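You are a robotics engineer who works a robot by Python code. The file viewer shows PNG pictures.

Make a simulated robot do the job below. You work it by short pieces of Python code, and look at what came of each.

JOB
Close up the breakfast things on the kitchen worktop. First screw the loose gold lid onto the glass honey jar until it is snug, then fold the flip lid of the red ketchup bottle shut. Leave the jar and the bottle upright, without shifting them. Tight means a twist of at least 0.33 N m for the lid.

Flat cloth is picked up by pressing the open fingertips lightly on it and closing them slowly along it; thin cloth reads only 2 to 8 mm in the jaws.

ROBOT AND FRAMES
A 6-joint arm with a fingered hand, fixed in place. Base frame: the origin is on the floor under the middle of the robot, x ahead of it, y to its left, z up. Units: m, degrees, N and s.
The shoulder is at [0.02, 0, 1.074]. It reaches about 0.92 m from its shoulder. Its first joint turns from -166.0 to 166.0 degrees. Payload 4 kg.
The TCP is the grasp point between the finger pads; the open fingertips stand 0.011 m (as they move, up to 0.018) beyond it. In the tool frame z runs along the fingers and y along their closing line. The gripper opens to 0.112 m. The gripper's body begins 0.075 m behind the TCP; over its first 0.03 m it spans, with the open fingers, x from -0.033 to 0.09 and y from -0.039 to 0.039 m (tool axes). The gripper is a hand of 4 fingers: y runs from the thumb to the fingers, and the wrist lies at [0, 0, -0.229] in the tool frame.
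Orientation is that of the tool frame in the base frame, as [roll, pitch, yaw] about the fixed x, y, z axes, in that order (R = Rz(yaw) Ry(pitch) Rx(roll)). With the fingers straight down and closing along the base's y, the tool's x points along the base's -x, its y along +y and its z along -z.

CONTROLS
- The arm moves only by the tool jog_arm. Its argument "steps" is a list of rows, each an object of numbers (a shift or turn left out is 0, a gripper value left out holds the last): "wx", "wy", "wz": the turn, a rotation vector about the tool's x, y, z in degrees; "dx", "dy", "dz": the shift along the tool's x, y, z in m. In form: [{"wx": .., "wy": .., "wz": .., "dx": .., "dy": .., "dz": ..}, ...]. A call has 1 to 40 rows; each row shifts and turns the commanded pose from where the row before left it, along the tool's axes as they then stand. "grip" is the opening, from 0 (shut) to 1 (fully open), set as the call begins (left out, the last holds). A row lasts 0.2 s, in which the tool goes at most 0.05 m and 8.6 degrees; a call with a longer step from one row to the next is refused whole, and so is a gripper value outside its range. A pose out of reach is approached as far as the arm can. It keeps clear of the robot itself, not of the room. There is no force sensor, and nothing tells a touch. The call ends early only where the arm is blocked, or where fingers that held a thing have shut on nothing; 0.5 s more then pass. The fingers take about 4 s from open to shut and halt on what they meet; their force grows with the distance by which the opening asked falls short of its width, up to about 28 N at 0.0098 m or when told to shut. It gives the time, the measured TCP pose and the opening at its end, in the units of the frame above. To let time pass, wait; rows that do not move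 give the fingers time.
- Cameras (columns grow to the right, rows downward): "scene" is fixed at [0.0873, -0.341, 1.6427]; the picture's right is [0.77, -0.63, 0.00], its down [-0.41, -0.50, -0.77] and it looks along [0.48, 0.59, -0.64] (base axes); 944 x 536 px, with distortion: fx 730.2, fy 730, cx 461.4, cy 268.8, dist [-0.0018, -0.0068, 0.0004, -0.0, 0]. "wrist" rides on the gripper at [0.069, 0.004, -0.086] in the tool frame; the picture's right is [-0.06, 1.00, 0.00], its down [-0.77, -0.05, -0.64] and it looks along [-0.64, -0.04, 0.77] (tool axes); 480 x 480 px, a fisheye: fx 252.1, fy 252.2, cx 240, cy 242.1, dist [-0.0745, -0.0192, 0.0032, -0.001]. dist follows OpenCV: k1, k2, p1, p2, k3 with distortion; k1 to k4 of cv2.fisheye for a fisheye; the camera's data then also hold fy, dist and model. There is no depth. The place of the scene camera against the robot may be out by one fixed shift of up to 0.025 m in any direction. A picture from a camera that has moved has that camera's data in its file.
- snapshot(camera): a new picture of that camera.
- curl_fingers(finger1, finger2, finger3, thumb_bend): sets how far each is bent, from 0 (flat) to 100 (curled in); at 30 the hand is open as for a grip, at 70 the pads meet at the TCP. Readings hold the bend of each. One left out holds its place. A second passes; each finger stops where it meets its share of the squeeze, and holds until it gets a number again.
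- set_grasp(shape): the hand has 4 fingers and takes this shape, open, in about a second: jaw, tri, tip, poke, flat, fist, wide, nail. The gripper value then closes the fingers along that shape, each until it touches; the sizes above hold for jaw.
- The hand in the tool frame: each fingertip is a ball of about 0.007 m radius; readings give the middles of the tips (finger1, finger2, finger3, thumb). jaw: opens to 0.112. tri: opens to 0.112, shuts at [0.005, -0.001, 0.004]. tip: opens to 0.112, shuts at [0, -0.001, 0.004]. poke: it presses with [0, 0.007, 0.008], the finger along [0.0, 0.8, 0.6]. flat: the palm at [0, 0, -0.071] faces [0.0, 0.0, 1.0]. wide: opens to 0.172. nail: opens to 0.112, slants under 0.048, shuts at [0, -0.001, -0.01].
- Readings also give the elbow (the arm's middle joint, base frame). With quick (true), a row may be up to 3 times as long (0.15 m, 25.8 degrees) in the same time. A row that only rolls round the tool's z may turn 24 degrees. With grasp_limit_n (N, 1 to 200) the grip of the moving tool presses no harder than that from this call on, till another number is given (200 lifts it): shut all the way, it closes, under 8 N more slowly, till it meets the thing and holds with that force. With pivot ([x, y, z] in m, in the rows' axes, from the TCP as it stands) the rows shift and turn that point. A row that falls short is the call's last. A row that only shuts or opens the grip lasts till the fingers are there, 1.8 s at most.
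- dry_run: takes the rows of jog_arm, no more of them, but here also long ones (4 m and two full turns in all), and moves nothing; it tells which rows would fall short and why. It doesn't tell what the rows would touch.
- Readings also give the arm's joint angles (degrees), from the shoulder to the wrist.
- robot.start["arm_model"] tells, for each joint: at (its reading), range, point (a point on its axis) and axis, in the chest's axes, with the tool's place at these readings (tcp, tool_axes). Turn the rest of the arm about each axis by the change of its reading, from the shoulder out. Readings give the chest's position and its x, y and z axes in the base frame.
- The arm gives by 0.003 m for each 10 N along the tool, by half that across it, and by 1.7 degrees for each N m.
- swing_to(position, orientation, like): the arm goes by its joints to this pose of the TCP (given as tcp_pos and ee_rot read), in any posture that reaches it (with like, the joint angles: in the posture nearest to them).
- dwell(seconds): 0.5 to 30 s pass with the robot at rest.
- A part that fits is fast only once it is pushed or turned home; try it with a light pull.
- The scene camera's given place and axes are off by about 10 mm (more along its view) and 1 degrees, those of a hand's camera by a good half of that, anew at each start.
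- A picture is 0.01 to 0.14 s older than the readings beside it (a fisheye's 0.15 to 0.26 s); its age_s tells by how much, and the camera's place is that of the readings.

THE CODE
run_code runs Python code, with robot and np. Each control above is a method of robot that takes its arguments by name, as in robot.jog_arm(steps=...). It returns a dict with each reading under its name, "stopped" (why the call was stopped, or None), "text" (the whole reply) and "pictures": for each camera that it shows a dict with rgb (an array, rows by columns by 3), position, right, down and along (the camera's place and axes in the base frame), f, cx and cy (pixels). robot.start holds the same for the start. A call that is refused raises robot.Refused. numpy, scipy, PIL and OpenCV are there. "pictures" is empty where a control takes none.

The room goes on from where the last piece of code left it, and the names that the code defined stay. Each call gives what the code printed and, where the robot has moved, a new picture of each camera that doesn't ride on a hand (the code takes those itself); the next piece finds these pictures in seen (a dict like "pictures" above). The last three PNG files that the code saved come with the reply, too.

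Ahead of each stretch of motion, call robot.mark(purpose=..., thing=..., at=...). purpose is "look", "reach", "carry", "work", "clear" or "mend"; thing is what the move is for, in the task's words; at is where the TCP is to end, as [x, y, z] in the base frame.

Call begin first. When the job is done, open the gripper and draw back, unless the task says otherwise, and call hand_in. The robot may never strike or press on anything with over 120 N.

Request:
begin()

```text
The code runs in /workdir/runs/start0.
t: 0.0
tcp_pos: [0.325, 0.0397, 1.2711]
ee_rot: [179.9, 0.0, -180.0]
width: 0.112
shape: jaw
bend: [30.0, 30.0, 30.0, 30.0]
fingertips: [[0.018, 0.0613, 0.0053], [-0.0003, 0.0615, 0.0048], [-0.0185, 0.0621, 0.0049], [0.0002, -0.0626, 0.0033]]
joint angles: [-7.4, -4.7, 0.0, 95.2, -0.6, 89.5, -82.0]
elbow: [0.0266, 0.0003, 1.4621]
chest position: [0.0009, -0.0003, 1.0744]
chest axes: [[1.0, -0.0004, 0.0], [0.0004, 1.0, 0.0], [0.0, 0.0, 1.0]]
at 0 s; pictures: scene
```

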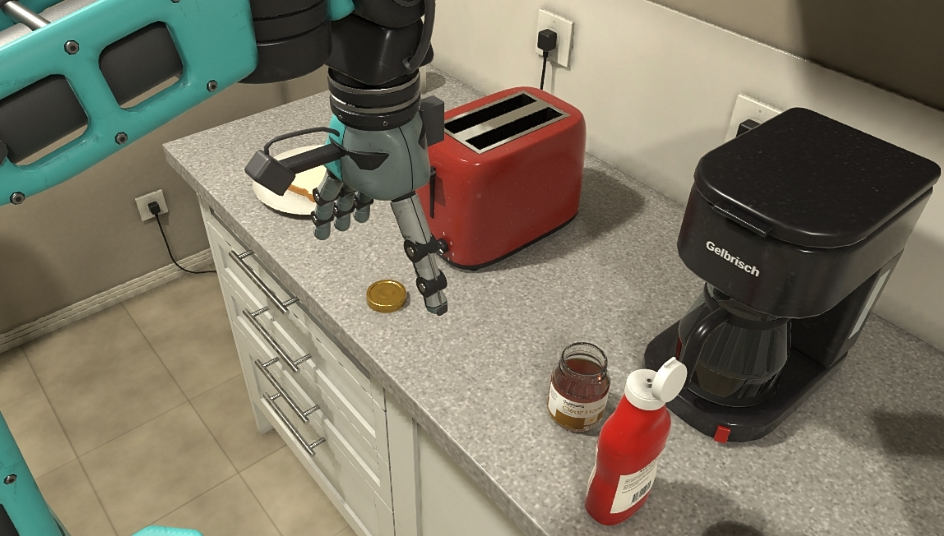

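```python
from PIL import Image
import cv2
s=robot.start
for k,v in s.items():
    if k not in('pictures',): print(k,v)
for c,p in s['pictures'].items():
    print(c,{k:v for k,v in p.items() if k!='rgb'})
w=robot.snapshot(camera='wrist')
print(w['text'])
p=w['pictures']['wrist']; print({k:v for k,v in p.items() if k!='rgb'})
Image.fromarray(p['rgb']).resize((960,960),Image.LANCZOS).save('w0.png')
W0=p
S0=s['pictures']['scene']
im=Image.fromarray(S0['rgb'])
im.crop((520,320,736,536)).resize((1080,1080),Image.LANCZOS).save('s0a.png')
im.crop((300,180,480,330)).resize((1080,900),Image.LANCZOS).save('s0b.png')
```

```text
stopped None
text t: 0.0
tcp_pos: [0.325, 0.0397, 1.2711]
ee_rot: [179.9, 0.0, -180.0]
width: 0.112
shape: jaw
bend: [30.0, 30.0, 30.0, 30.0]
fingertips: [[0.018, 0.0613, 0.0053], [-0.0003, 0.0615, 0.0048], [-0.0185, 0.0621, 0.0049], [0.0002, -0.0626, 0.0033]]
joint angles: [-7.4, -4.7, 0.0, 95.2, -0.6, 89.5, -82.0]
elbow: [0.0266, 0.0003, 1.4621]
chest position: [0.0009, -0.0003, 1.0744]
chest axes: [[1.0, -0.0004, 0.0], [0.0004, 1.0, 0.0], [0.0, 0.0, 1.0]]
t 0.0
tcp_pos [0.325, 0.0397, 1.2711]
ee_rot [179.9, 0.0, -180.0]
width 0.112
shape jaw
bend [30.0, 30.0, 30.0, 30.0]
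fingertips [[0.018, 0.0613, 0.0053], [-0.0003, 0.0615, 0.0048], [-0.0185, 0.0621, 0.0049], [0.0002, -0.0626, 0.0033]]
joint angles [-7.4, -4.7, 0.0, 95.2, -0.6, 89.5, -82.0]
elbow [0.0266, 0.0003, 1.4621]
chest position [0.0009, -0.0003, 1.0744]
chest axes [[1.0, -0.0004, 0.0], [0.0004, 1.0, 0.0], [0.0, 0.0, 1.0]]
arm_model {'at': [-7.4, -4.66, 0.0, 95.15, -0.58, 89.51, -82.0], 'range': [[-164.0, 164.0], [-84.0, 118.0], [0.0, 0.0], [2.0, 147.0], [-84.0, 84.0], [-115.0, 115.0], [-172.0, 172.0]], 'point': [[0.02, 0.0, -0.1647], [0.02, 0.0, 0.0], [0.0106, -0.0012, 0.1162], [0.0255, 0.0007, 0.3902], [0.2478, 0.0296, 0.4256], [0.3247, 0.0404, 0.4249], [0.3247, 0.0404, 0.3549]], 'axis': [[0.0, 0.0, -1.0], [-0.1288, 0.9917, 0.0], [0.0, 0.0, 0.0], [-0.1288, 0.9917, 0.0], [-0.0084, -0.0011, -1.0], [-0.1388, 0.9903, 0.0001], [0.0, 0.0001, -1.0]], 'slides': [False, False, False, False, False, False, False], 'tcp': [0.3247, 0.0404, 0.1962], 'tool_axes': [[-1.0, 0.0004, 0.0], [0.0004, 1.0, 0.0001], [0.0, 0.0001, -1.0]]}
scene {'position': array([ 0.0873, -0.341 ,  1.6427]), 'right': array([ 0.7744, -0.6327,  0.    ]), 'down': array([-0.4065, -0.4975, -0.7663]), 'along': array([ 0.4849,  0.5934, -0.6425]), 'f': 730.2, 'cx': 461.4, 'cy': 268.8, 'fy': 730.0, 'dist': array([-0.0018, -0.0068,  0.0004, -0.    ,  0.    ]), 'model': 'radial', 'age_s': 0.093}
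wrist {'position': array([0.2551, 0.0452, 1.3558]), 'right': array([6.430e-02, 9.979e-01, 4.000e-04]), 'down': array([ 0.7655, -0.0496,  0.6415]), 'along': array([ 0.6401, -0.0409, -0.7671]), 'f': 252.1, 'cx': 240.0, 'cy': 242.1, 'fy': 252.2, 'dist': array([-0.0745, -0.0192,  0.0032, -0.001 ]), 'model': 'fisheye', 'age_s': 0.229}
taken
{'position': array([0.2551, 0.0452, 1.3558]), 'right': array([6.430e-02, 9.979e-01, 4.000e-04]), 'down': array([ 0.7655, -0.0496,  0.6415]), 'along': array([ 0.6401, -0.0409, -0.7671]), 'f': 252.1, 'cx': 240.0, 'cy': 242.1, 'fy': 252.2, 'dist': array([-0.0745, -0.0192,  0.0032, -0.001 ]), 'model': 'fisheye', 'age_s': 0.229}
at 0 s; pictures: w0.png, s0a.png, s0b.png
```

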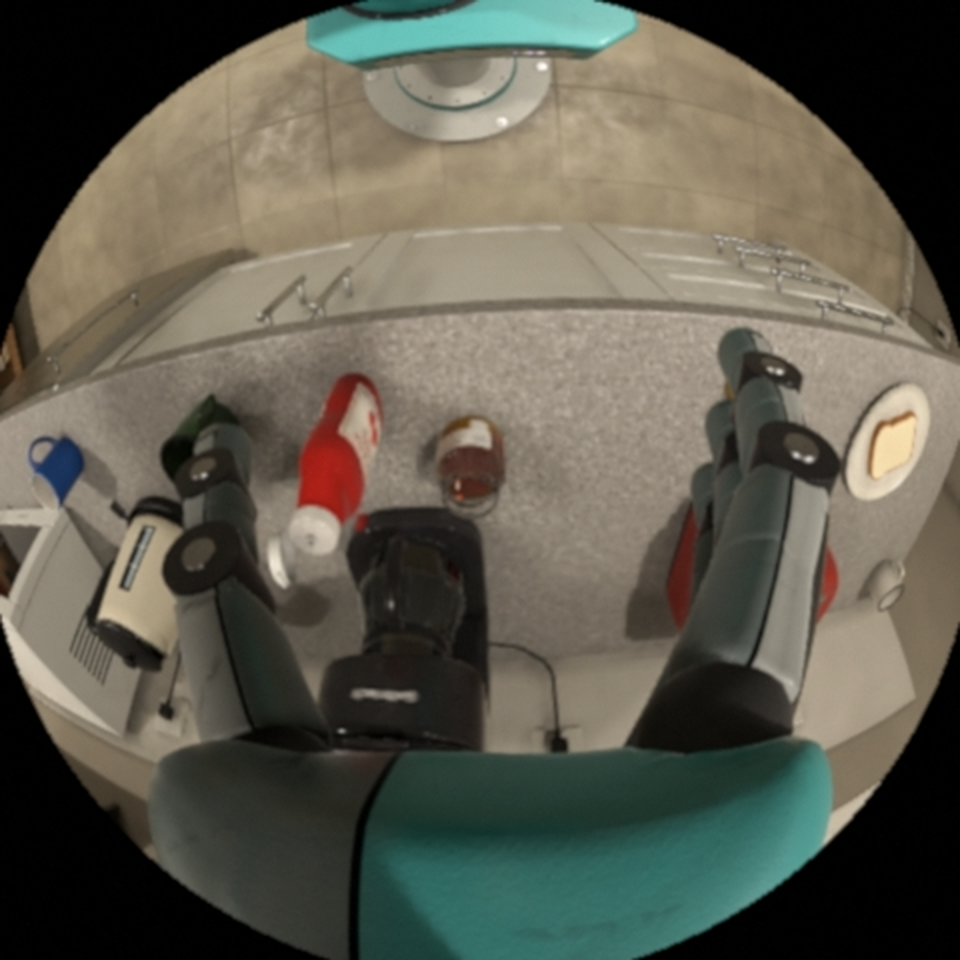

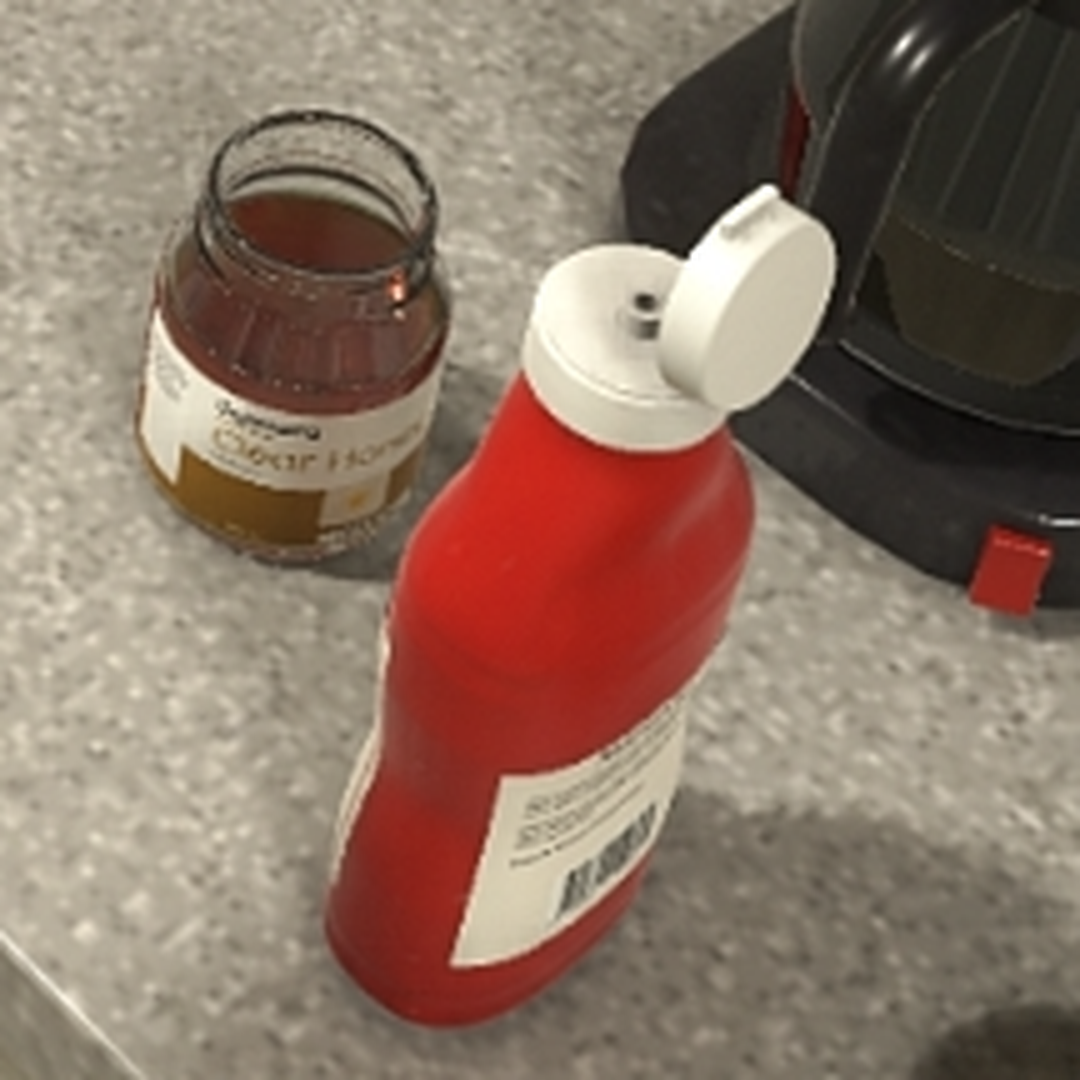

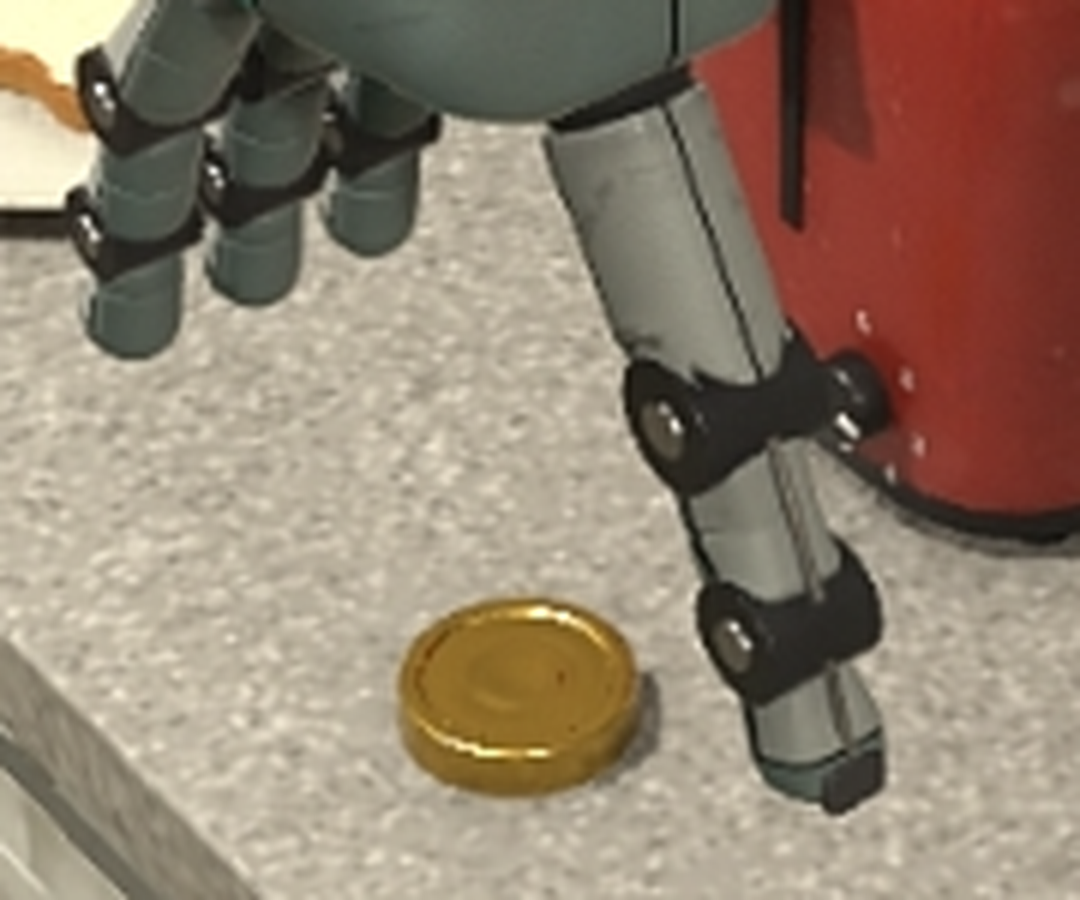

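```python
from scipy.spatial.transform import Rotation as Rot
from scipy.optimize import least_squares
def K(c): return np.array([[c['f'],0,c['cx']],[0,c['fy'],c['cy']],[0,0,1.]])
def Rc(c):
    M=np.stack([c['right'],c['down'],c['along']],1); U,_,Vt=np.linalg.svd(M); return U@Vt
def ray(c,u,v):
    pt=np.array([[[u,v]]],float)
    if c['model']=='fisheye': n=cv2.fisheye.undistortPoints(pt,K(c),np.array(c['dist'],float))[0,0]
    else: n=cv2.undistortPoints(pt,K(c),np.array(c['dist'],float))[0,0]
    d=Rc(c)@np.array([n[0],n[1],1]); return d/np.linalg.norm(d)
def proj(c,P):
    P=np.atleast_2d(np.array(P,float)); q=(P-c['position'])@Rc(c)
    if c['model']=='fisheye':
        r=np.hypot(q[:,0],q[:,1]); th=np.arctan2(r,q[:,2]); k=c['dist']
        td=th*(1+k[0]*th**2+k[1]*th**4+k[2]*th**6+k[3]*th**8)
        return np.stack([c['f']*td*q[:,0]/r+c['cx'],c['fy']*td*q[:,1]/r+c['cy']],1)
    return cv2.projectPoints(q,np.zeros(3),np.zeros(3),K(c),np.array(c['dist'],float))[0][:,0]
def onz(c,u,v,z):
    d=ray(c,u,v); return c['position']+d*(z-c['position'][2])/d[2]
def tri(obs):
    A=np.zeros((3,3));b=np.zeros(3)
    for c,u,v in obs:
        d=ray(c,u,v);M=np.eye(3)-np.outer(d,d);A+=M;b+=M@c['position']
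    P=np.linalg.solve(A,b)
    return P,[np.round(proj(c,P)[0]-[u,v],1) for c,u,v in obs]
def crop(c,box,sc,name,pts=None,lines=None):
    x0,y0,x1,y1=box
    im=np.array(Image.fromarray(c['rgb']).crop(box).resize(((x1-x0)*sc,(y1-y0)*sc),Image.BICUBIC))
    T=lambda p:(int(round((p[0]-x0+.5)*sc)),int(round((p[1]-y0+.5)*sc)))
    if pts is not None:
        for p in pts: cv2.circle(im,T(p),3,(0,255,0),-1)
    if lines is not None:
        for L in lines:
            for p in L: cv2.circle(im,T(p),1,(0,255,255),-1)
    for x in range((x0//10+1)*10,x1,10):
        X=T((x,0))[0]; cv2.line(im,(X,0),(X,8),(255,255,0),1); 
        if x%20==0 or sc>=7: cv2.putText(im,str(x),(X-12,22),0,0.4,(255,255,0),1)
    for y in range((y0//10+1)*10,y1,10):
        Y=T((0,y))[1]; cv2.line(im,(0,Y),(8,Y),(255,255,0),1); 
        if y%20==0 or sc>=7: cv2.putText(im,str(y),(10,Y+4),0,0.4,(255,255,0),1)
    Image.fromarray(im).save(name)
def pose(r): return np.array(r['tcp_pos']),Rot.from_euler('xyz',r['ee_rot'],degrees=True).as_matrix()
p0,R0=pose(robot.start)
tips=p0+np.array(robot.start['fingertips'])@R0.T
print(proj(S0,tips),proj(W0,tips))
print('jar mouth',tri([(S0,584,358.5),(W0,236.5,243.5)]))
print('nozzle',tri([(S0,648.5,380),(W0,155.5,269)]))
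print('switch',tri([(S0,722,433),(W0,180,261)]))
crop(W0,(120,170,270,310),7,'a.png')
crop(S0,(290,190,470,330),6,'b.png',pts=proj(S0,tips))
crop(W0,(60,140,440,320),3,'c.png',pts=proj(W0,tips))
```

```text
[[330.47686701 244.3405513 ]
 [348.85974367 235.34801287]
 [366.43773506 226.99139487]
 [438.13087295 312.43144902]] [[369.68139528 196.57514957]
 [362.7785266  229.11706983]
 [355.81542635 256.00702813]
 [115.36199894 242.52048726]]
jar mouth (array([0.56029525, 0.02065987, 1.00936317]), [array([-4.6,  7.4]), array([0.8, 5.5])])
nozzle (array([ 0.51152509, -0.09619387,  1.11278441]), [array([-3.8,  6.9]), array([0.9, 4.9])])
switch (array([ 0.65792958, -0.12247655,  0.94027164]), [array([-2.2,  4. ]), array([0.4, 2.2])])
at 0 s; pictures: a.png, b.png, c.png
```

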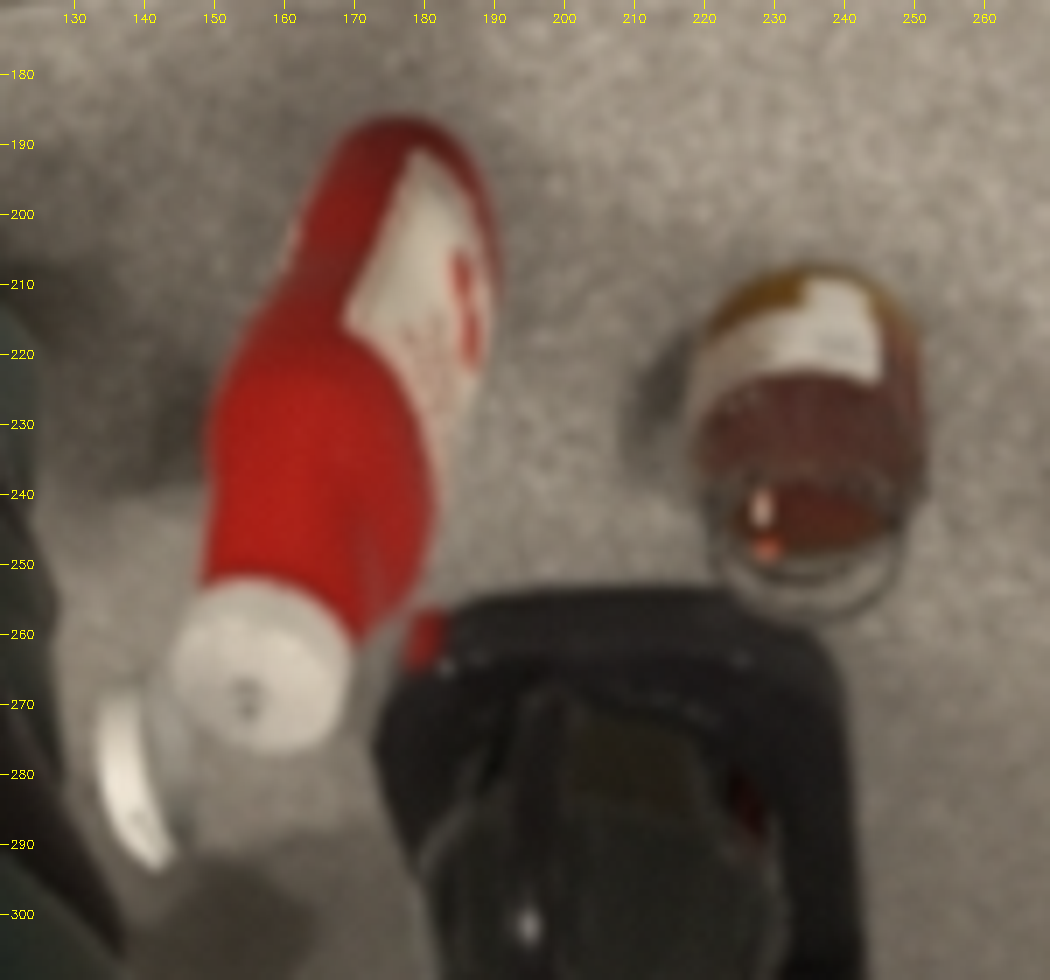

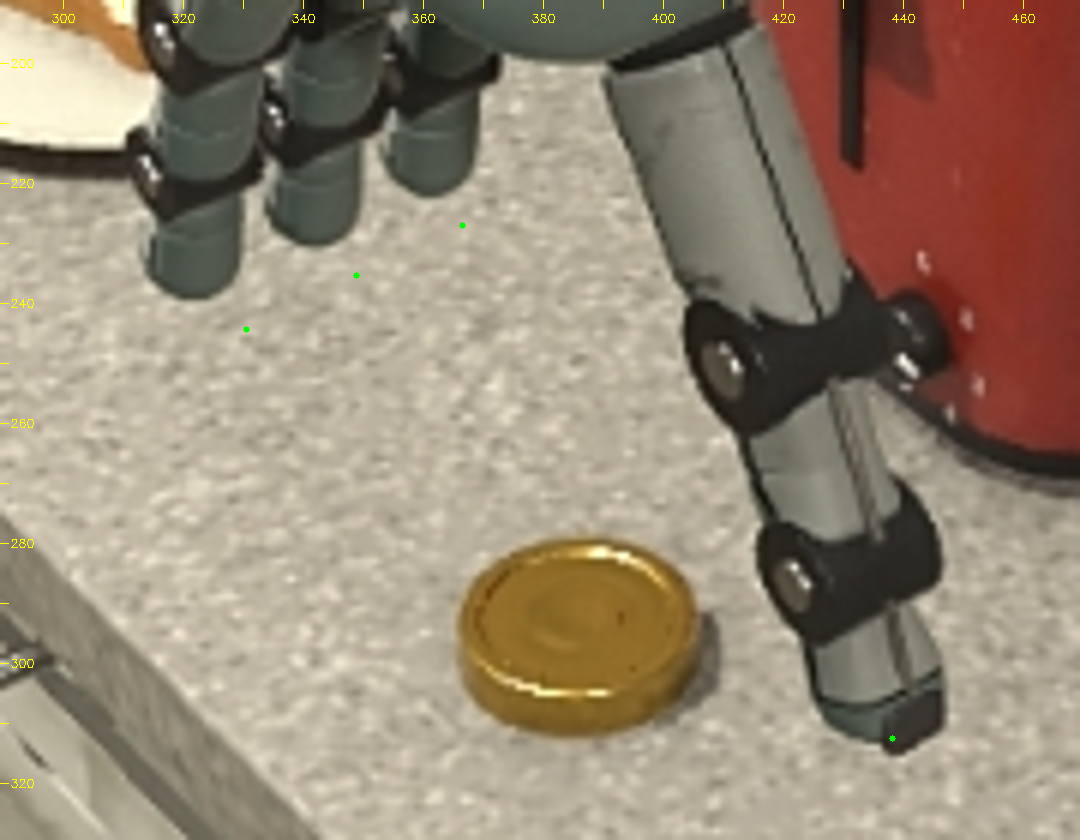

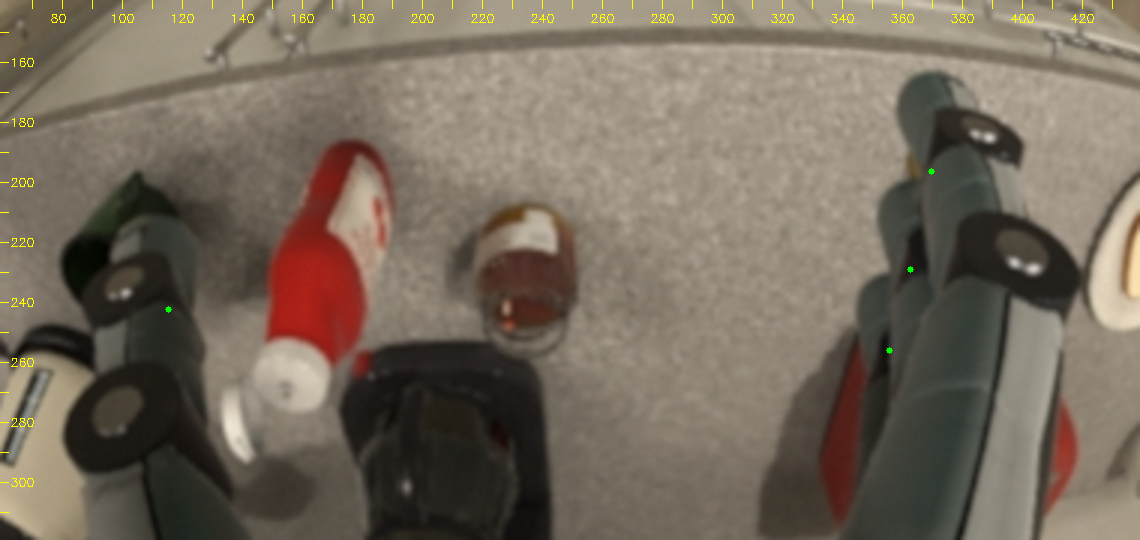

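```python
for z in (0.90,0.92,0.94): print(z,onz(S0,386,292,z), np.linalg.norm(onz(S0,366,293,z)-onz(S0,406,291,z)))
# average several stills for less grain
def avg(cam,n=6):
    L=[robot.snapshot(camera=cam)['pictures'][cam] for i in range(n)]
    c=dict(L[-1]); c['rgb']=np.clip(np.mean([l['rgb'].astype(float) for l in L],0)+.5,0,255).astype(np.uint8)
    print([np.abs(l['rgb'].astype(float)-L[0]['rgb']).mean().round(2) for l in L])
    return c
W0a=avg('wrist',2)
def gam(c,g=0.6):
    d=dict(c); d['rgb']=(255*(c['rgb']/255.)**g).astype(np.uint8); return d
crop(gam(W0),(330,140,480,290),7,'a.png')
crop(gam(W0),(70,180,290,390),5,'b.png')
crop(gam(S0),(620,80,944,460),3,'c.png')
```

```text
0.9 [0.52388951 0.37508858 0.9       ] 0.060825270517387335
0.92 [0.51213269 0.35580519 0.92      ] 0.059187320590973126
0.94 [0.50037587 0.3365218  0.94      ] 0.057549370664559146
[np.float64(0.0), np.float64(6.97)]
at 0 s; pictures: a.png, b.png, c.png
```

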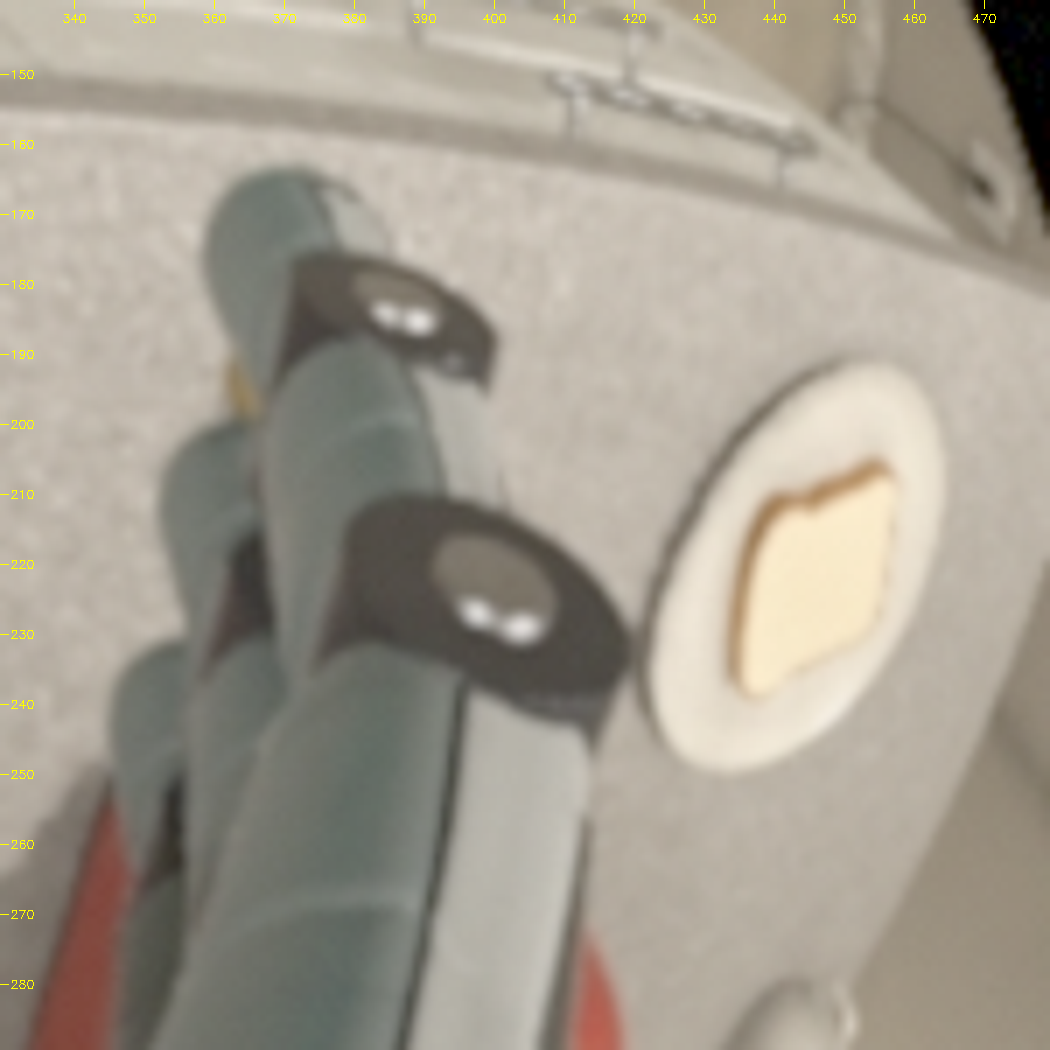

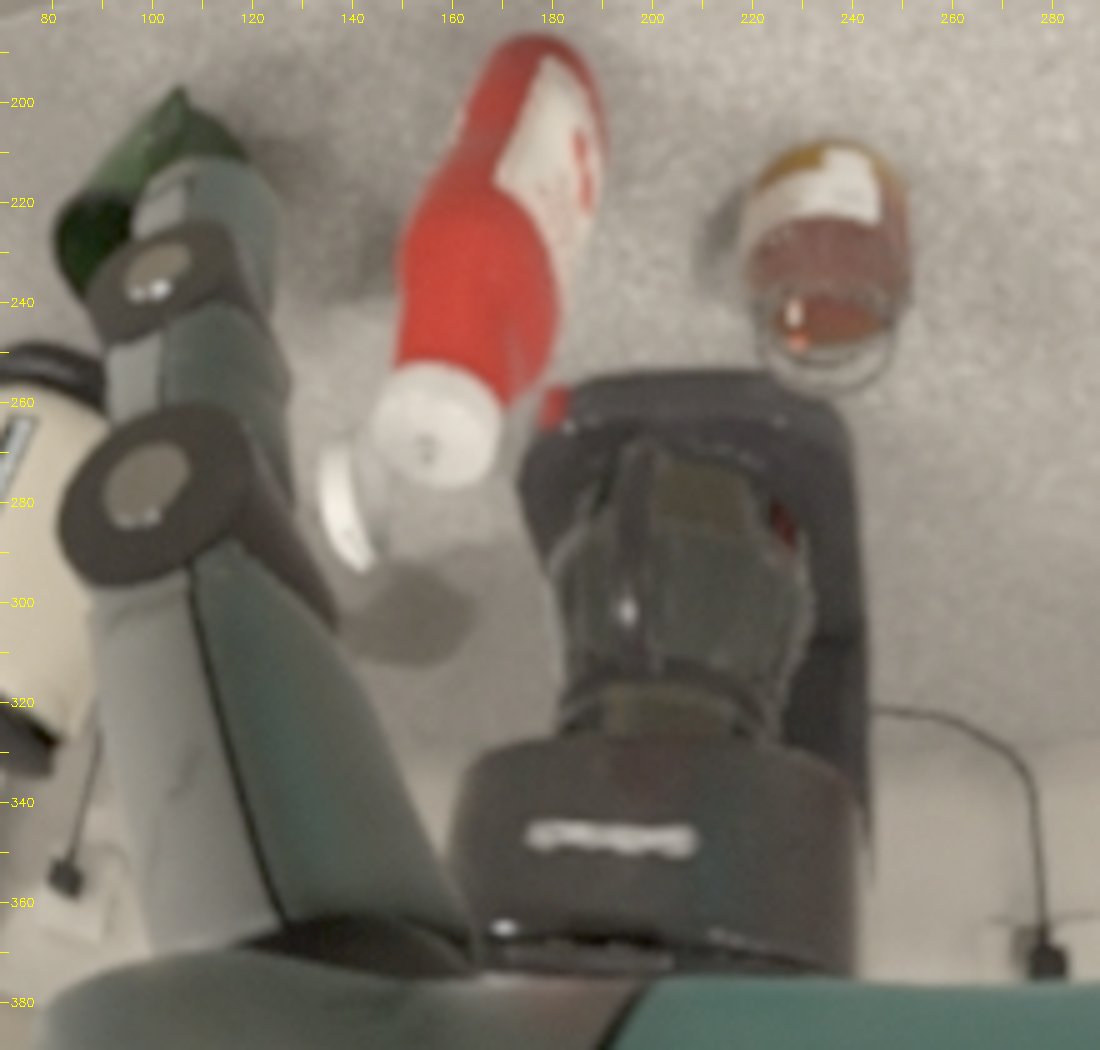

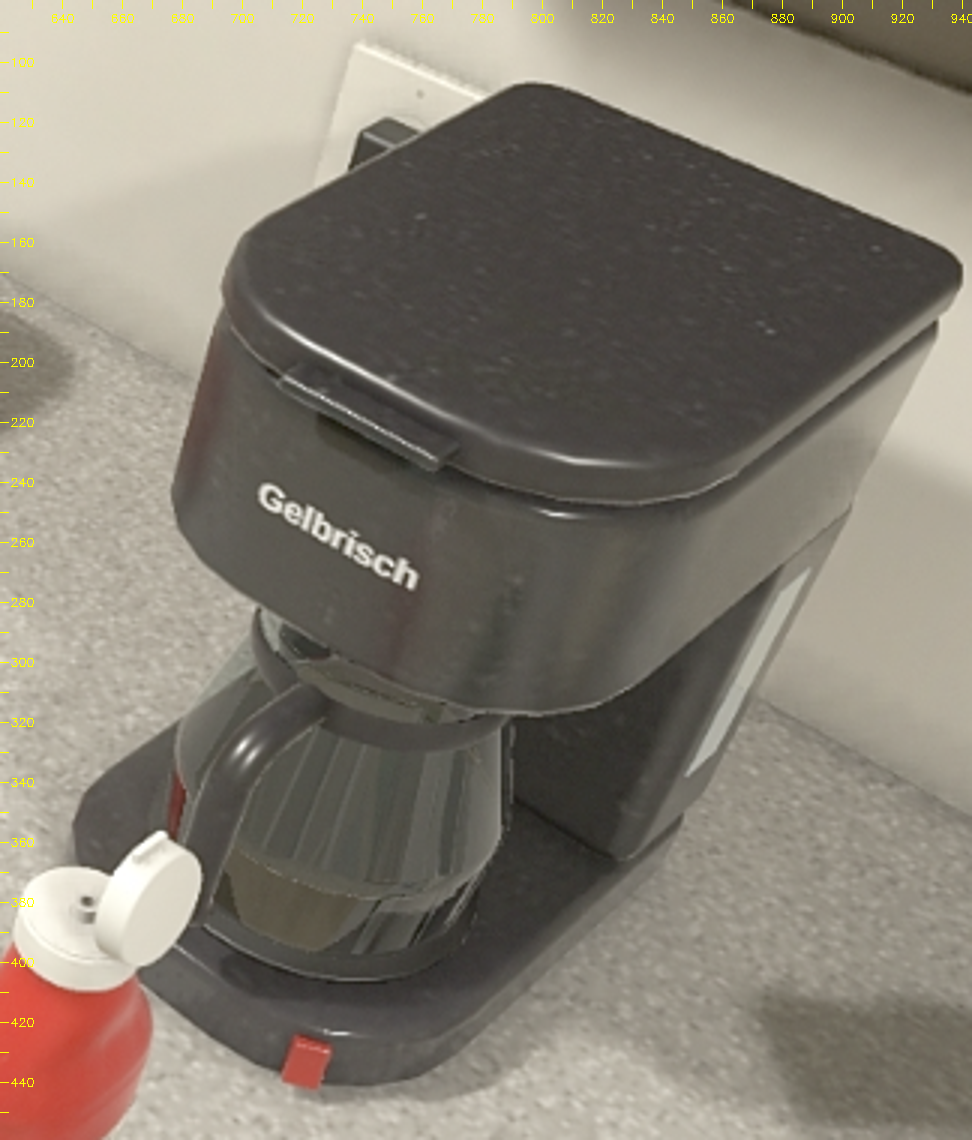

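```python
def corr(c,x,Rt=None):
    d=dict(c); M=Rc(c)
    if Rt is None: Rt=np.eye(3)
    d['position']=c['position']+M@x[:3]
    M=M@Rot.from_rotvec(x[3:6]).as_matrix()
    d['right'],d['down'],d['along']=M[:,0],M[:,1],M[:,2]
    return d
tipsN=np.array([[0.019,0.062,0.005],[0,0.062,0.005],[-0.019,0.062,0.005],[0,-0.063,0.003]])
tips=p0+tipsN@R0.T
tS=np.array([(321.7,231.5),(341.3,223),(361,215),(435.5,305)]); tW=np.array([(371.5,176.5),(364,211),(356,242),(111,224)])
pairs={'jar':((584,358.3),(235,247.5)),'nozzle':((648.5,379.7),(154.8,270.5)),'switch':((721.5,433),(180,261)),'G':((705.5,243),(208.5,348)),'h':((758.5,273),(175.5,346.5)),'tab':((673,357),(143,293)),'lab':((551,381),(245,224))}
def res(x):
    S=corr(S0,x[:6]);W=corr(W0,x[6:12]);P=x[12:].reshape(-1,3)
    r=[x[:3]/0.015,x[3:6]/0.015,x[6:9]/0.005,x[9:12]/0.009,((proj(S,tips)-tS)/2).ravel(),((proj(W,tips)-tW)/3).ravel()]
    r+=[((proj(S,P)-[v[0] for v in pairs.values()])/.8).ravel(),((proj(W,P)-[v[1] for v in pairs.values()])/.8).ravel()]
    return np.concatenate(r)
x0=np.concatenate([np.zeros(12)]+[tri([(S0,*a),(W0,*b)])[0] for a,b in pairs.values()])
o=least_squares(res,x0); xs,xw=o.x[:6],o.x[6:12]
np.set_printoptions(precision=4,suppress=True,linewidth=160)
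print(xs,xw,o.cost); print(dict(zip(pairs,o.x[12:].reshape(-1,3))))
S=corr(S0,xs);W=corr(W0,xw)
print('lid',tri([(S,386,292),(W,370,196)]))
for z in (0.90,0.92,0.94): print(z,onz(S,386,292,z),onz(S,470,268,z))
for z in (0.88,0.90,0.92,0.94): print(z,'edge',onz(S,384,372,z),onz(S,545,535,z),onz(W,260,154.5,z),onz(W,335,155.5,z))

def Rdown(az):  # tool x (camera side) points to azimuth az, fingers down
    a=np.radians(az); x=np.array([np.cos(a),np.sin(a),0]); z=np.array([0,0,-1.]); return np.stack([x,np.cross(z,x),z],1)
cmd=[p0.copy(),R0.copy()]
def rows_for(poses,start=None):
    p,R=start or cmd; out=[]
    for q,Q in poses:
        d=R.T@(q-p); w=np.degrees(Rot.from_matrix(R.T@Q).as_rotvec())
        out.append(dict(dx=float(d[0]),dy=float(d[1]),dz=float(d[2]),wx=float(w[0]),wy=float(w[1]),wz=float(w[2]))); p,R=q,Q
    return out
def ease(n):
    t=np.arange(1,n+1)/n; return 0.4*t+0.6*(3*t**2-2*t**3)
def path(q,Q,n,via=None,start=None):
    p,R=start or cmd; q=np.array(q,float); w=Rot.from_matrix(R.T@Q).as_rotvec(); out=[]
    for s in ease(n):
        pp=p+(q-p)*s if via is None else (1-s)**2*p+2*s*(1-s)*np.array(via)+s*s*q
        out.append((pp,R@Rot.from_rotvec(w*s).as_matrix()))
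    return out
LOG=[]
def show(r):
    p,R=pose(r); e=np.degrees(Rot.from_matrix(cmd[1].T@R).as_rotvec())
    print('t',r['t'],'stopped',r['stopped'],'tcp',p,'err mm',((p-cmd[0])*1000).round(1),'rot err(tool)',e.round(2),'width',r['width'],'\n  joints',r['joint angles'],'bend',r['bend'],'\n  tips',r['fingertips'])
def run(poses,**kw):
    r=robot.jog_arm(steps=rows_for(poses),**kw); cmd[0],cmd[1]=poses[-1][0].copy(),poses[-1][1].copy(); LOG.append((r,cmd[0].copy(),cmd[1].copy())); show(r); return r
print(robot.dry_run(steps=rows_for(path([0.49,0.33,1.03],Rdown(190),14,via=[0.45,0.27,1.2])))['text'])
```

```text
[-0.002   0.004   0.0189 -0.0062  0.0075 -0.0103] [ 0.0008  0.0084  0.0025 -0.0008  0.0001 -0.0033] 4.540485100933836
{'jar': array([0.5672, 0.0171, 1.0117]), 'nozzle': array([ 0.5149, -0.097 ,  1.1153]), 'switch': array([ 0.6622, -0.1228,  0.9405]), 'G': array([ 0.6656, -0.0358,  1.1648]), 'h': array([ 0.6668, -0.0977,  1.1648]), 'tab': array([ 0.5229, -0.11  ,  1.1517]), 'lab': array([0.5394, 0.0371, 0.9754])}
lid (array([0.4749, 0.2779, 0.9838]), [array([ 1.5, -1.5]), array([ 0. , -1.5])])
0.9 [0.5209 0.3558 0.9   ] [0.6536 0.3209 0.9   ]
0.92 [0.5091 0.3369 0.92  ] [0.6382 0.303  0.92  ]
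0.94 [0.4973 0.318  0.94  ] [0.6228 0.2851 0.94  ]
0.88 edge [0.4385 0.2434 0.88  ] [ 0.4416 -0.0651  0.88  ] [0.4378 0.074  0.88  ] [0.4383 0.2344 0.88  ]
0.9 edge [0.4292 0.2281 0.9   ] [ 0.4323 -0.0722  0.9   ] [0.4305 0.0728 0.9   ] [0.431  0.2266 0.9   ]
0.92 edge [0.42   0.2127 0.92  ] [ 0.423  -0.0793  0.92  ] [0.4232 0.0716 0.92  ] [0.4237 0.2187 0.92  ]
0.94 edge [0.4108 0.1974 0.94  ] [ 0.4137 -0.0864  0.94  ] [0.4159 0.0705 0.94  ] [0.4164 0.2108 0.94  ]
every row is in reach
fingertips at the last pose, as now bent (base frame): [[0.46, 0.388, 1.024], [0.479, 0.391, 1.024], [0.498, 0.395, 1.024], [0.501, 0.267, 1.026]]
at 0 s; pictures: scene
```

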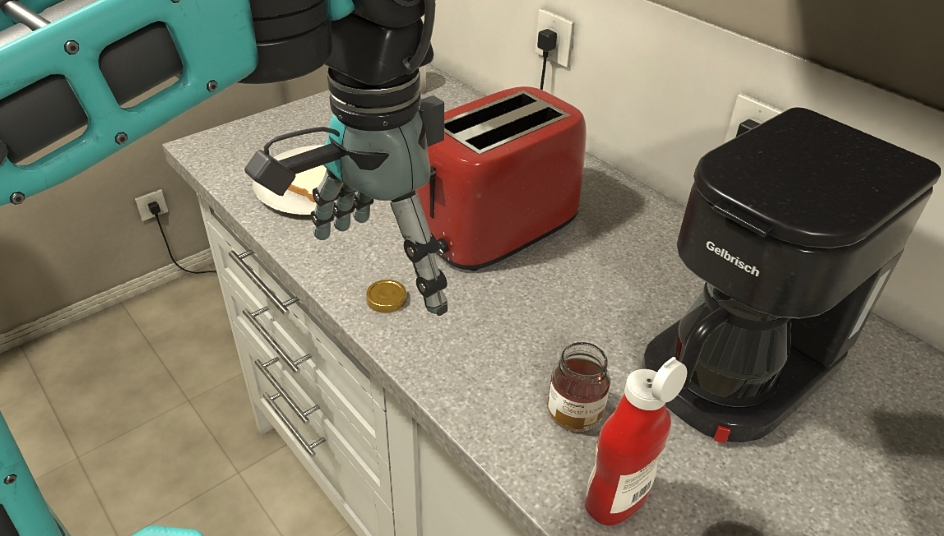

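```python
VIEWS=[dict(W=W0,S=S0,r=robot.start)]
def snap(r):
    W=robot.snapshot(camera='wrist')['pictures']['wrist']; S=robot.snapshot(camera='scene')['pictures']['scene']
    VIEWS.append(dict(W=W,S=S,r=r)); return W
robot.mark(purpose='reach',thing='gold lid',at=[0.503,0.328,0.935])
r=run(path([0.43,0.19,1.17],Rdown(185),8),grip=0.8)
W1=snap(r)
r=run(path([0.50,0.325,1.02],Rdown(190),9,via=[0.485,0.29,1.11]))
W2=snap(r)
crop(W1,(0,0,480,480),2,'a.png');crop(W2,(0,0,480,480),2,'b.png')
```

```text
t 2.1 stopped None tcp [0.4301 0.1898 1.1687] err mm [ 0.1 -0.2 -1.3] rot err(tool) [0.2 0.2 0.3] width 0.0877 
  joints [-25.0, 17.3, 0.0, 86.6, 0.4, 76.3, -70.0] bend [38.0, 38.0, 38.0, 39.0] 
  tips [[0.0193, 0.0506, 0.004], [-0.0003, 0.0514, 0.0039], [-0.0193, 0.0503, 0.0043], [0.0, -0.0514, 0.0034]]
t 4.3 stopped None tcp [0.5002 0.325  1.0185] err mm [ 0.2  0.  -1.5] rot err(tool) [-0.   0.1  0. ] width 0.0877 
  joints [-34.1, 42.5, 0.0, 71.5, -0.1, 66.1, -65.9] bend [38.0, 38.0, 38.0, 39.0] 
  tips [[0.0193, 0.0506, 0.004], [-0.0003, 0.0514, 0.0039], [-0.0193, 0.0503, 0.0043], [0.0, -0.0514, 0.0034]]
at 4 s; pictures: scene, a.png, b.png
```

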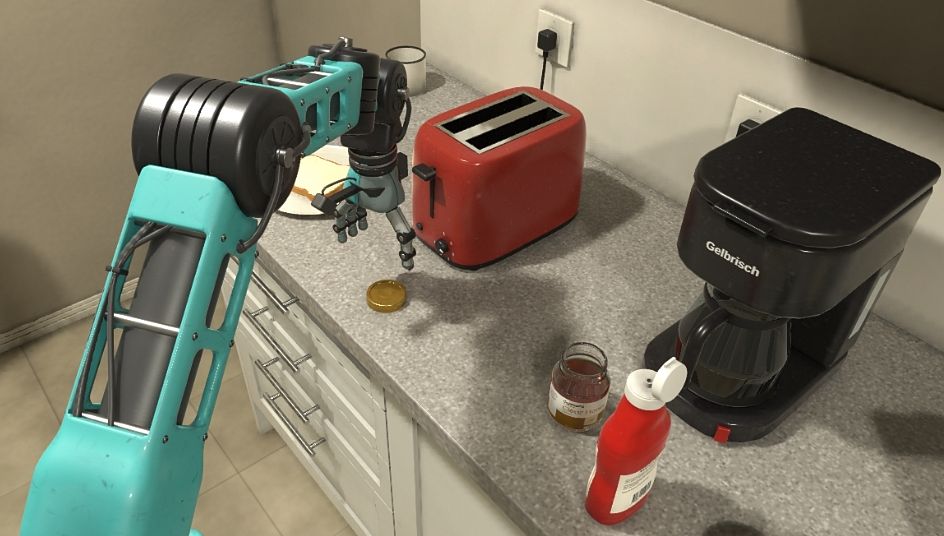

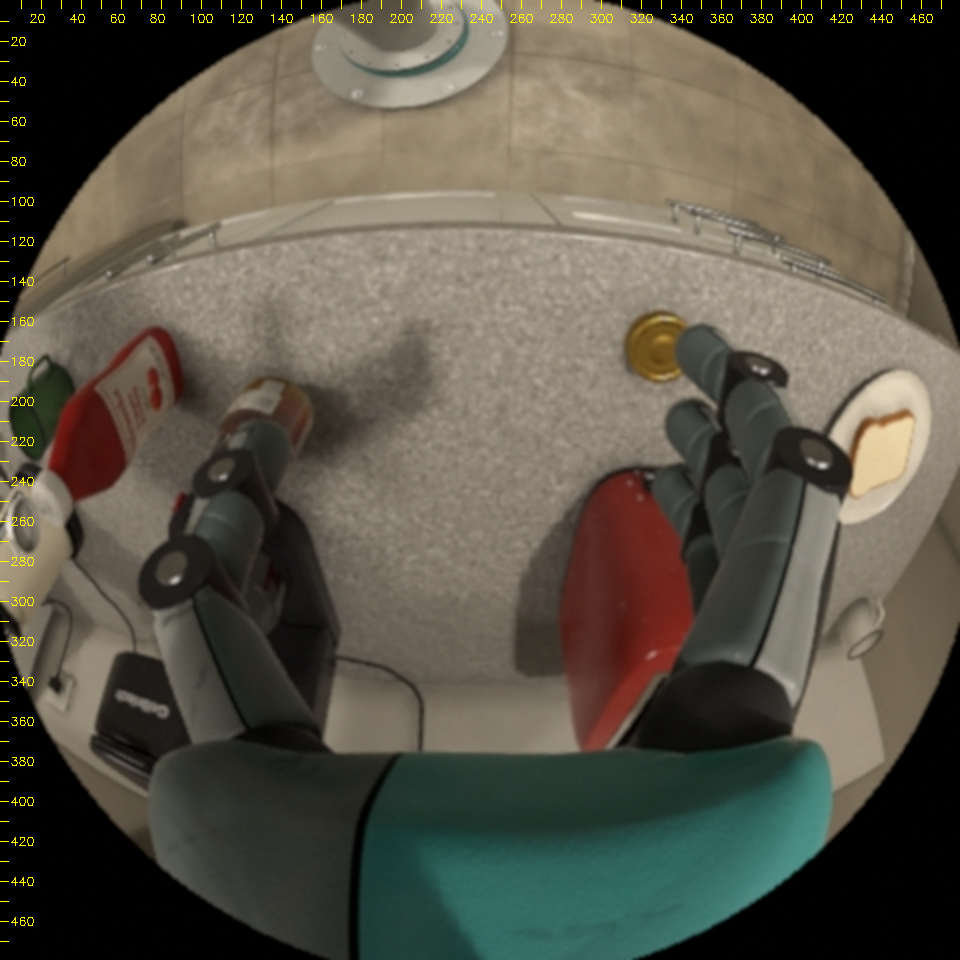

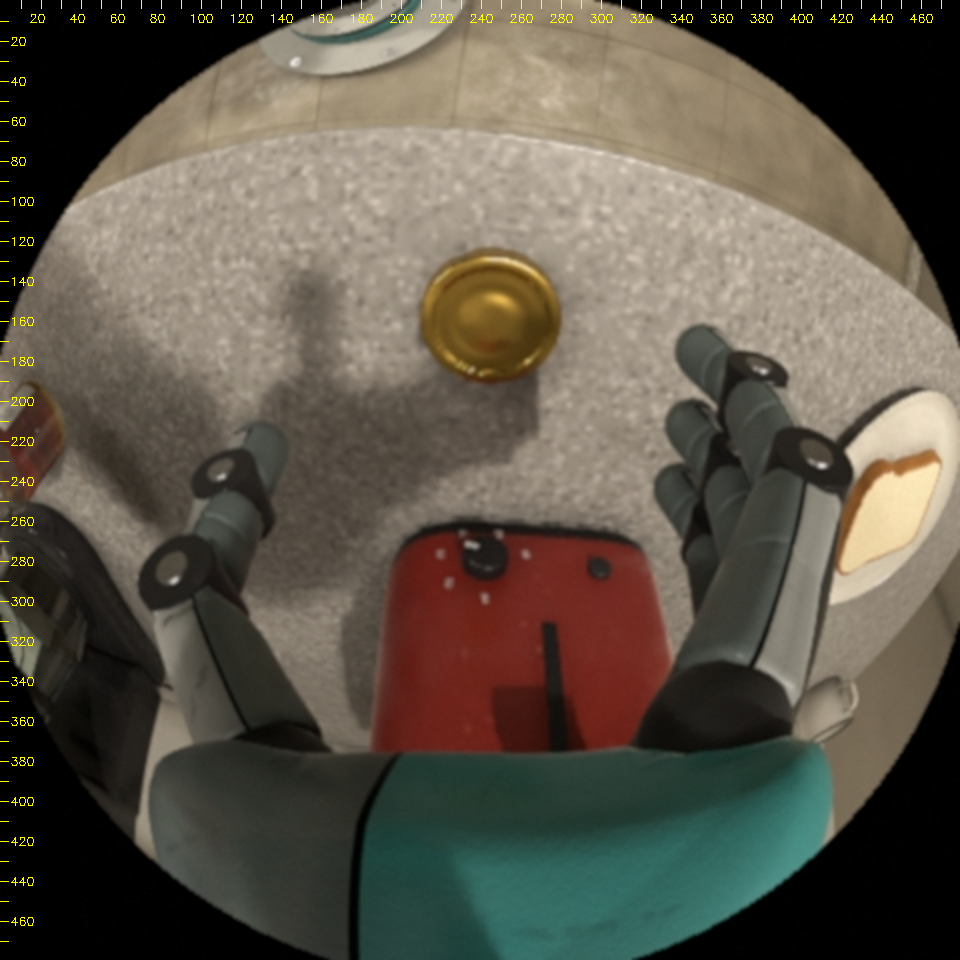

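```python
def avg(cam,n=6):
    L=[robot.snapshot(camera=cam)['pictures'][cam] for i in range(n)]
    c=dict(L[-1]); c['rgb']=np.clip(np.mean([l['rgb'].astype(float) for l in L],0)+.5,0,255).astype(np.uint8); return c
VIEWS[2]['W']=W2=avg('wrist',3); VIEWS[0]['W']=W0a
def rect(c,z,box=(0.40,0.85,-0.30,0.60),res=0.001):
    X=np.arange(box[0],box[1],res);Y=np.arange(box[2],box[3],res)
    G=np.stack(np.meshgrid(X,Y,indexing='ij'),-1).reshape(-1,2)
    uv=proj(c,np.c_[G,np.full(len(G),z)]).reshape(len(X),len(Y),2).astype(np.float32)
    return cv2.remap(c['rgb'],uv[...,0],uv[...,1],cv2.INTER_CUBIC),uv,X,Y
zt=0.92
ims=[rect(corr(VIEWS[2]['S'],xs),zt)[0]]+[rect(corr(v['W'],xw),zt)[0] for v in VIEWS]
Image.fromarray(np.vstack([np.hstack(ims[:2]),np.hstack(ims[2:])])).save('a.png')
def bp(im):
    g=np.log(cv2.cvtColor(im,cv2.COLOR_RGB2GRAY).astype(np.float32)+5); return cv2.GaussianBlur(g,(0,0),1.5)-cv2.GaussianBlur(g,(0,0),5)
def okmask(im):
    f=cv2.GaussianBlur(im,(0,0),1.5).astype(float); s=(f.max(2)-f.min(2))/(f.max(2)+1); 
    return (s<0.27)&(f[...,0]>70)&(f[...,0]>=f[...,1]-1)&(np.abs(bp(im))<0.2)
def match(cA,cB,z,h=20,sr=14,step=24,thr=0.5,box=(0.43,0.85,-0.30,0.60)):
    A,uA,X,Y=rect(cA,z,box);B,uB,_,_=rect(cB,z,box);a,b=bp(A),bp(B);mA,mB=okmask(A),okmask(B);out=[]
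    for i in range(h+sr,len(X)-h-sr-1,step):
        for j in range(h+sr,len(Y)-h-sr-1,step):
            if mA[i-h:i+h+1,j-h:j+h+1].mean()<.995 or mB[i-h:i+h+1,j-h:j+h+1].mean()<.995: continue
            m=cv2.matchTemplate(b[i-h-sr:i+h+sr+1,j-h-sr:j+h+sr+1],a[i-h:i+h+1,j-h:j+h+1],cv2.TM_CCOEFF_NORMED)
            k,l=np.unravel_index(m.argmax(),m.shape)
            if m[k,l]<thr or k in(0,2*sr) or l in(0,2*sr): continue
            dk=.5*(m[k-1,l]-m[k+1,l])/(m[k-1,l]-2*m[k,l]+m[k+1,l]);dl=.5*(m[k,l-1]-m[k,l+1])/(m[k,l-1]-2*m[k,l]+m[k,l+1])
            d=np.array([k+dk-sr,l+dl-sr])
            out.append((uA[i,j].astype(float),proj(cB,[X[i]+d[0]*.001,Y[j]+d[1]*.001,z])[0],d,m[k,l],(X[i],Y[j])))
    return out
M={}
for i,v in enumerate(VIEWS):
    M[('S',i)]=m=match(corr(v['S'],xs),corr(v['W'],xw),zt); print('S',i,len(m),np.median([k[2] for k in m],0),np.std([k[2] for k in m],0),np.mean([k[3] for k in m]))
for i,j in((0,1),(1,2),(0,2)):
    M[(i,j)]=m=match(corr(VIEWS[i]['W'],xw),corr(VIEWS[j]['W'],xw),zt); print(i,j,len(m),np.median([k[2] for k in m],0),np.std([k[2] for k in m],0),np.mean([k[3] for k in m]))
for i in(1,2):
    p,R=pose(VIEWS[i]['r']); t=proj(corr(S0,xs),p+np.array(VIEWS[i]['r']['fingertips'])@R.T); c=t.mean(0).astype(int)
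    print(t); crop(gam(VIEWS[i]['S']),(c[0]-55,c[1]-50,c[0]+85,c[1]+60),7,'bc'[i-1]+'.png',pts=t)
```

```text
S 0 130 [ 1.6365 -1.884 ] [0.7786 0.8504] 0.7269304
S 1 155 [4.9468 3.2905] [1.6112 2.0703] 0.8416813
S 2 44 [ 3.4264 10.0247] [6.4655 6.5791] 0.83020884
0 1 155 [3.3753 5.4479] [1.4557 1.7876] 0.8269019
1 2 58 [-1.4744  8.209 ] [3.9801 5.6175] 0.83197147
0 2 22 [ 2.8018 11.6536] [5.5171 7.3983] 0.69175476
[[347.3836 211.2149]
 [361.3742 203.701 ]
 [375.6717 197.6903]
 [423.8286 246.1527]]
[[345.4392 238.3296]
 [355.6649 231.5117]
 [366.3104 225.8799]
 [409.4367 263.1835]]
at 4 s; pictures: a.png, b.png, c.png
```

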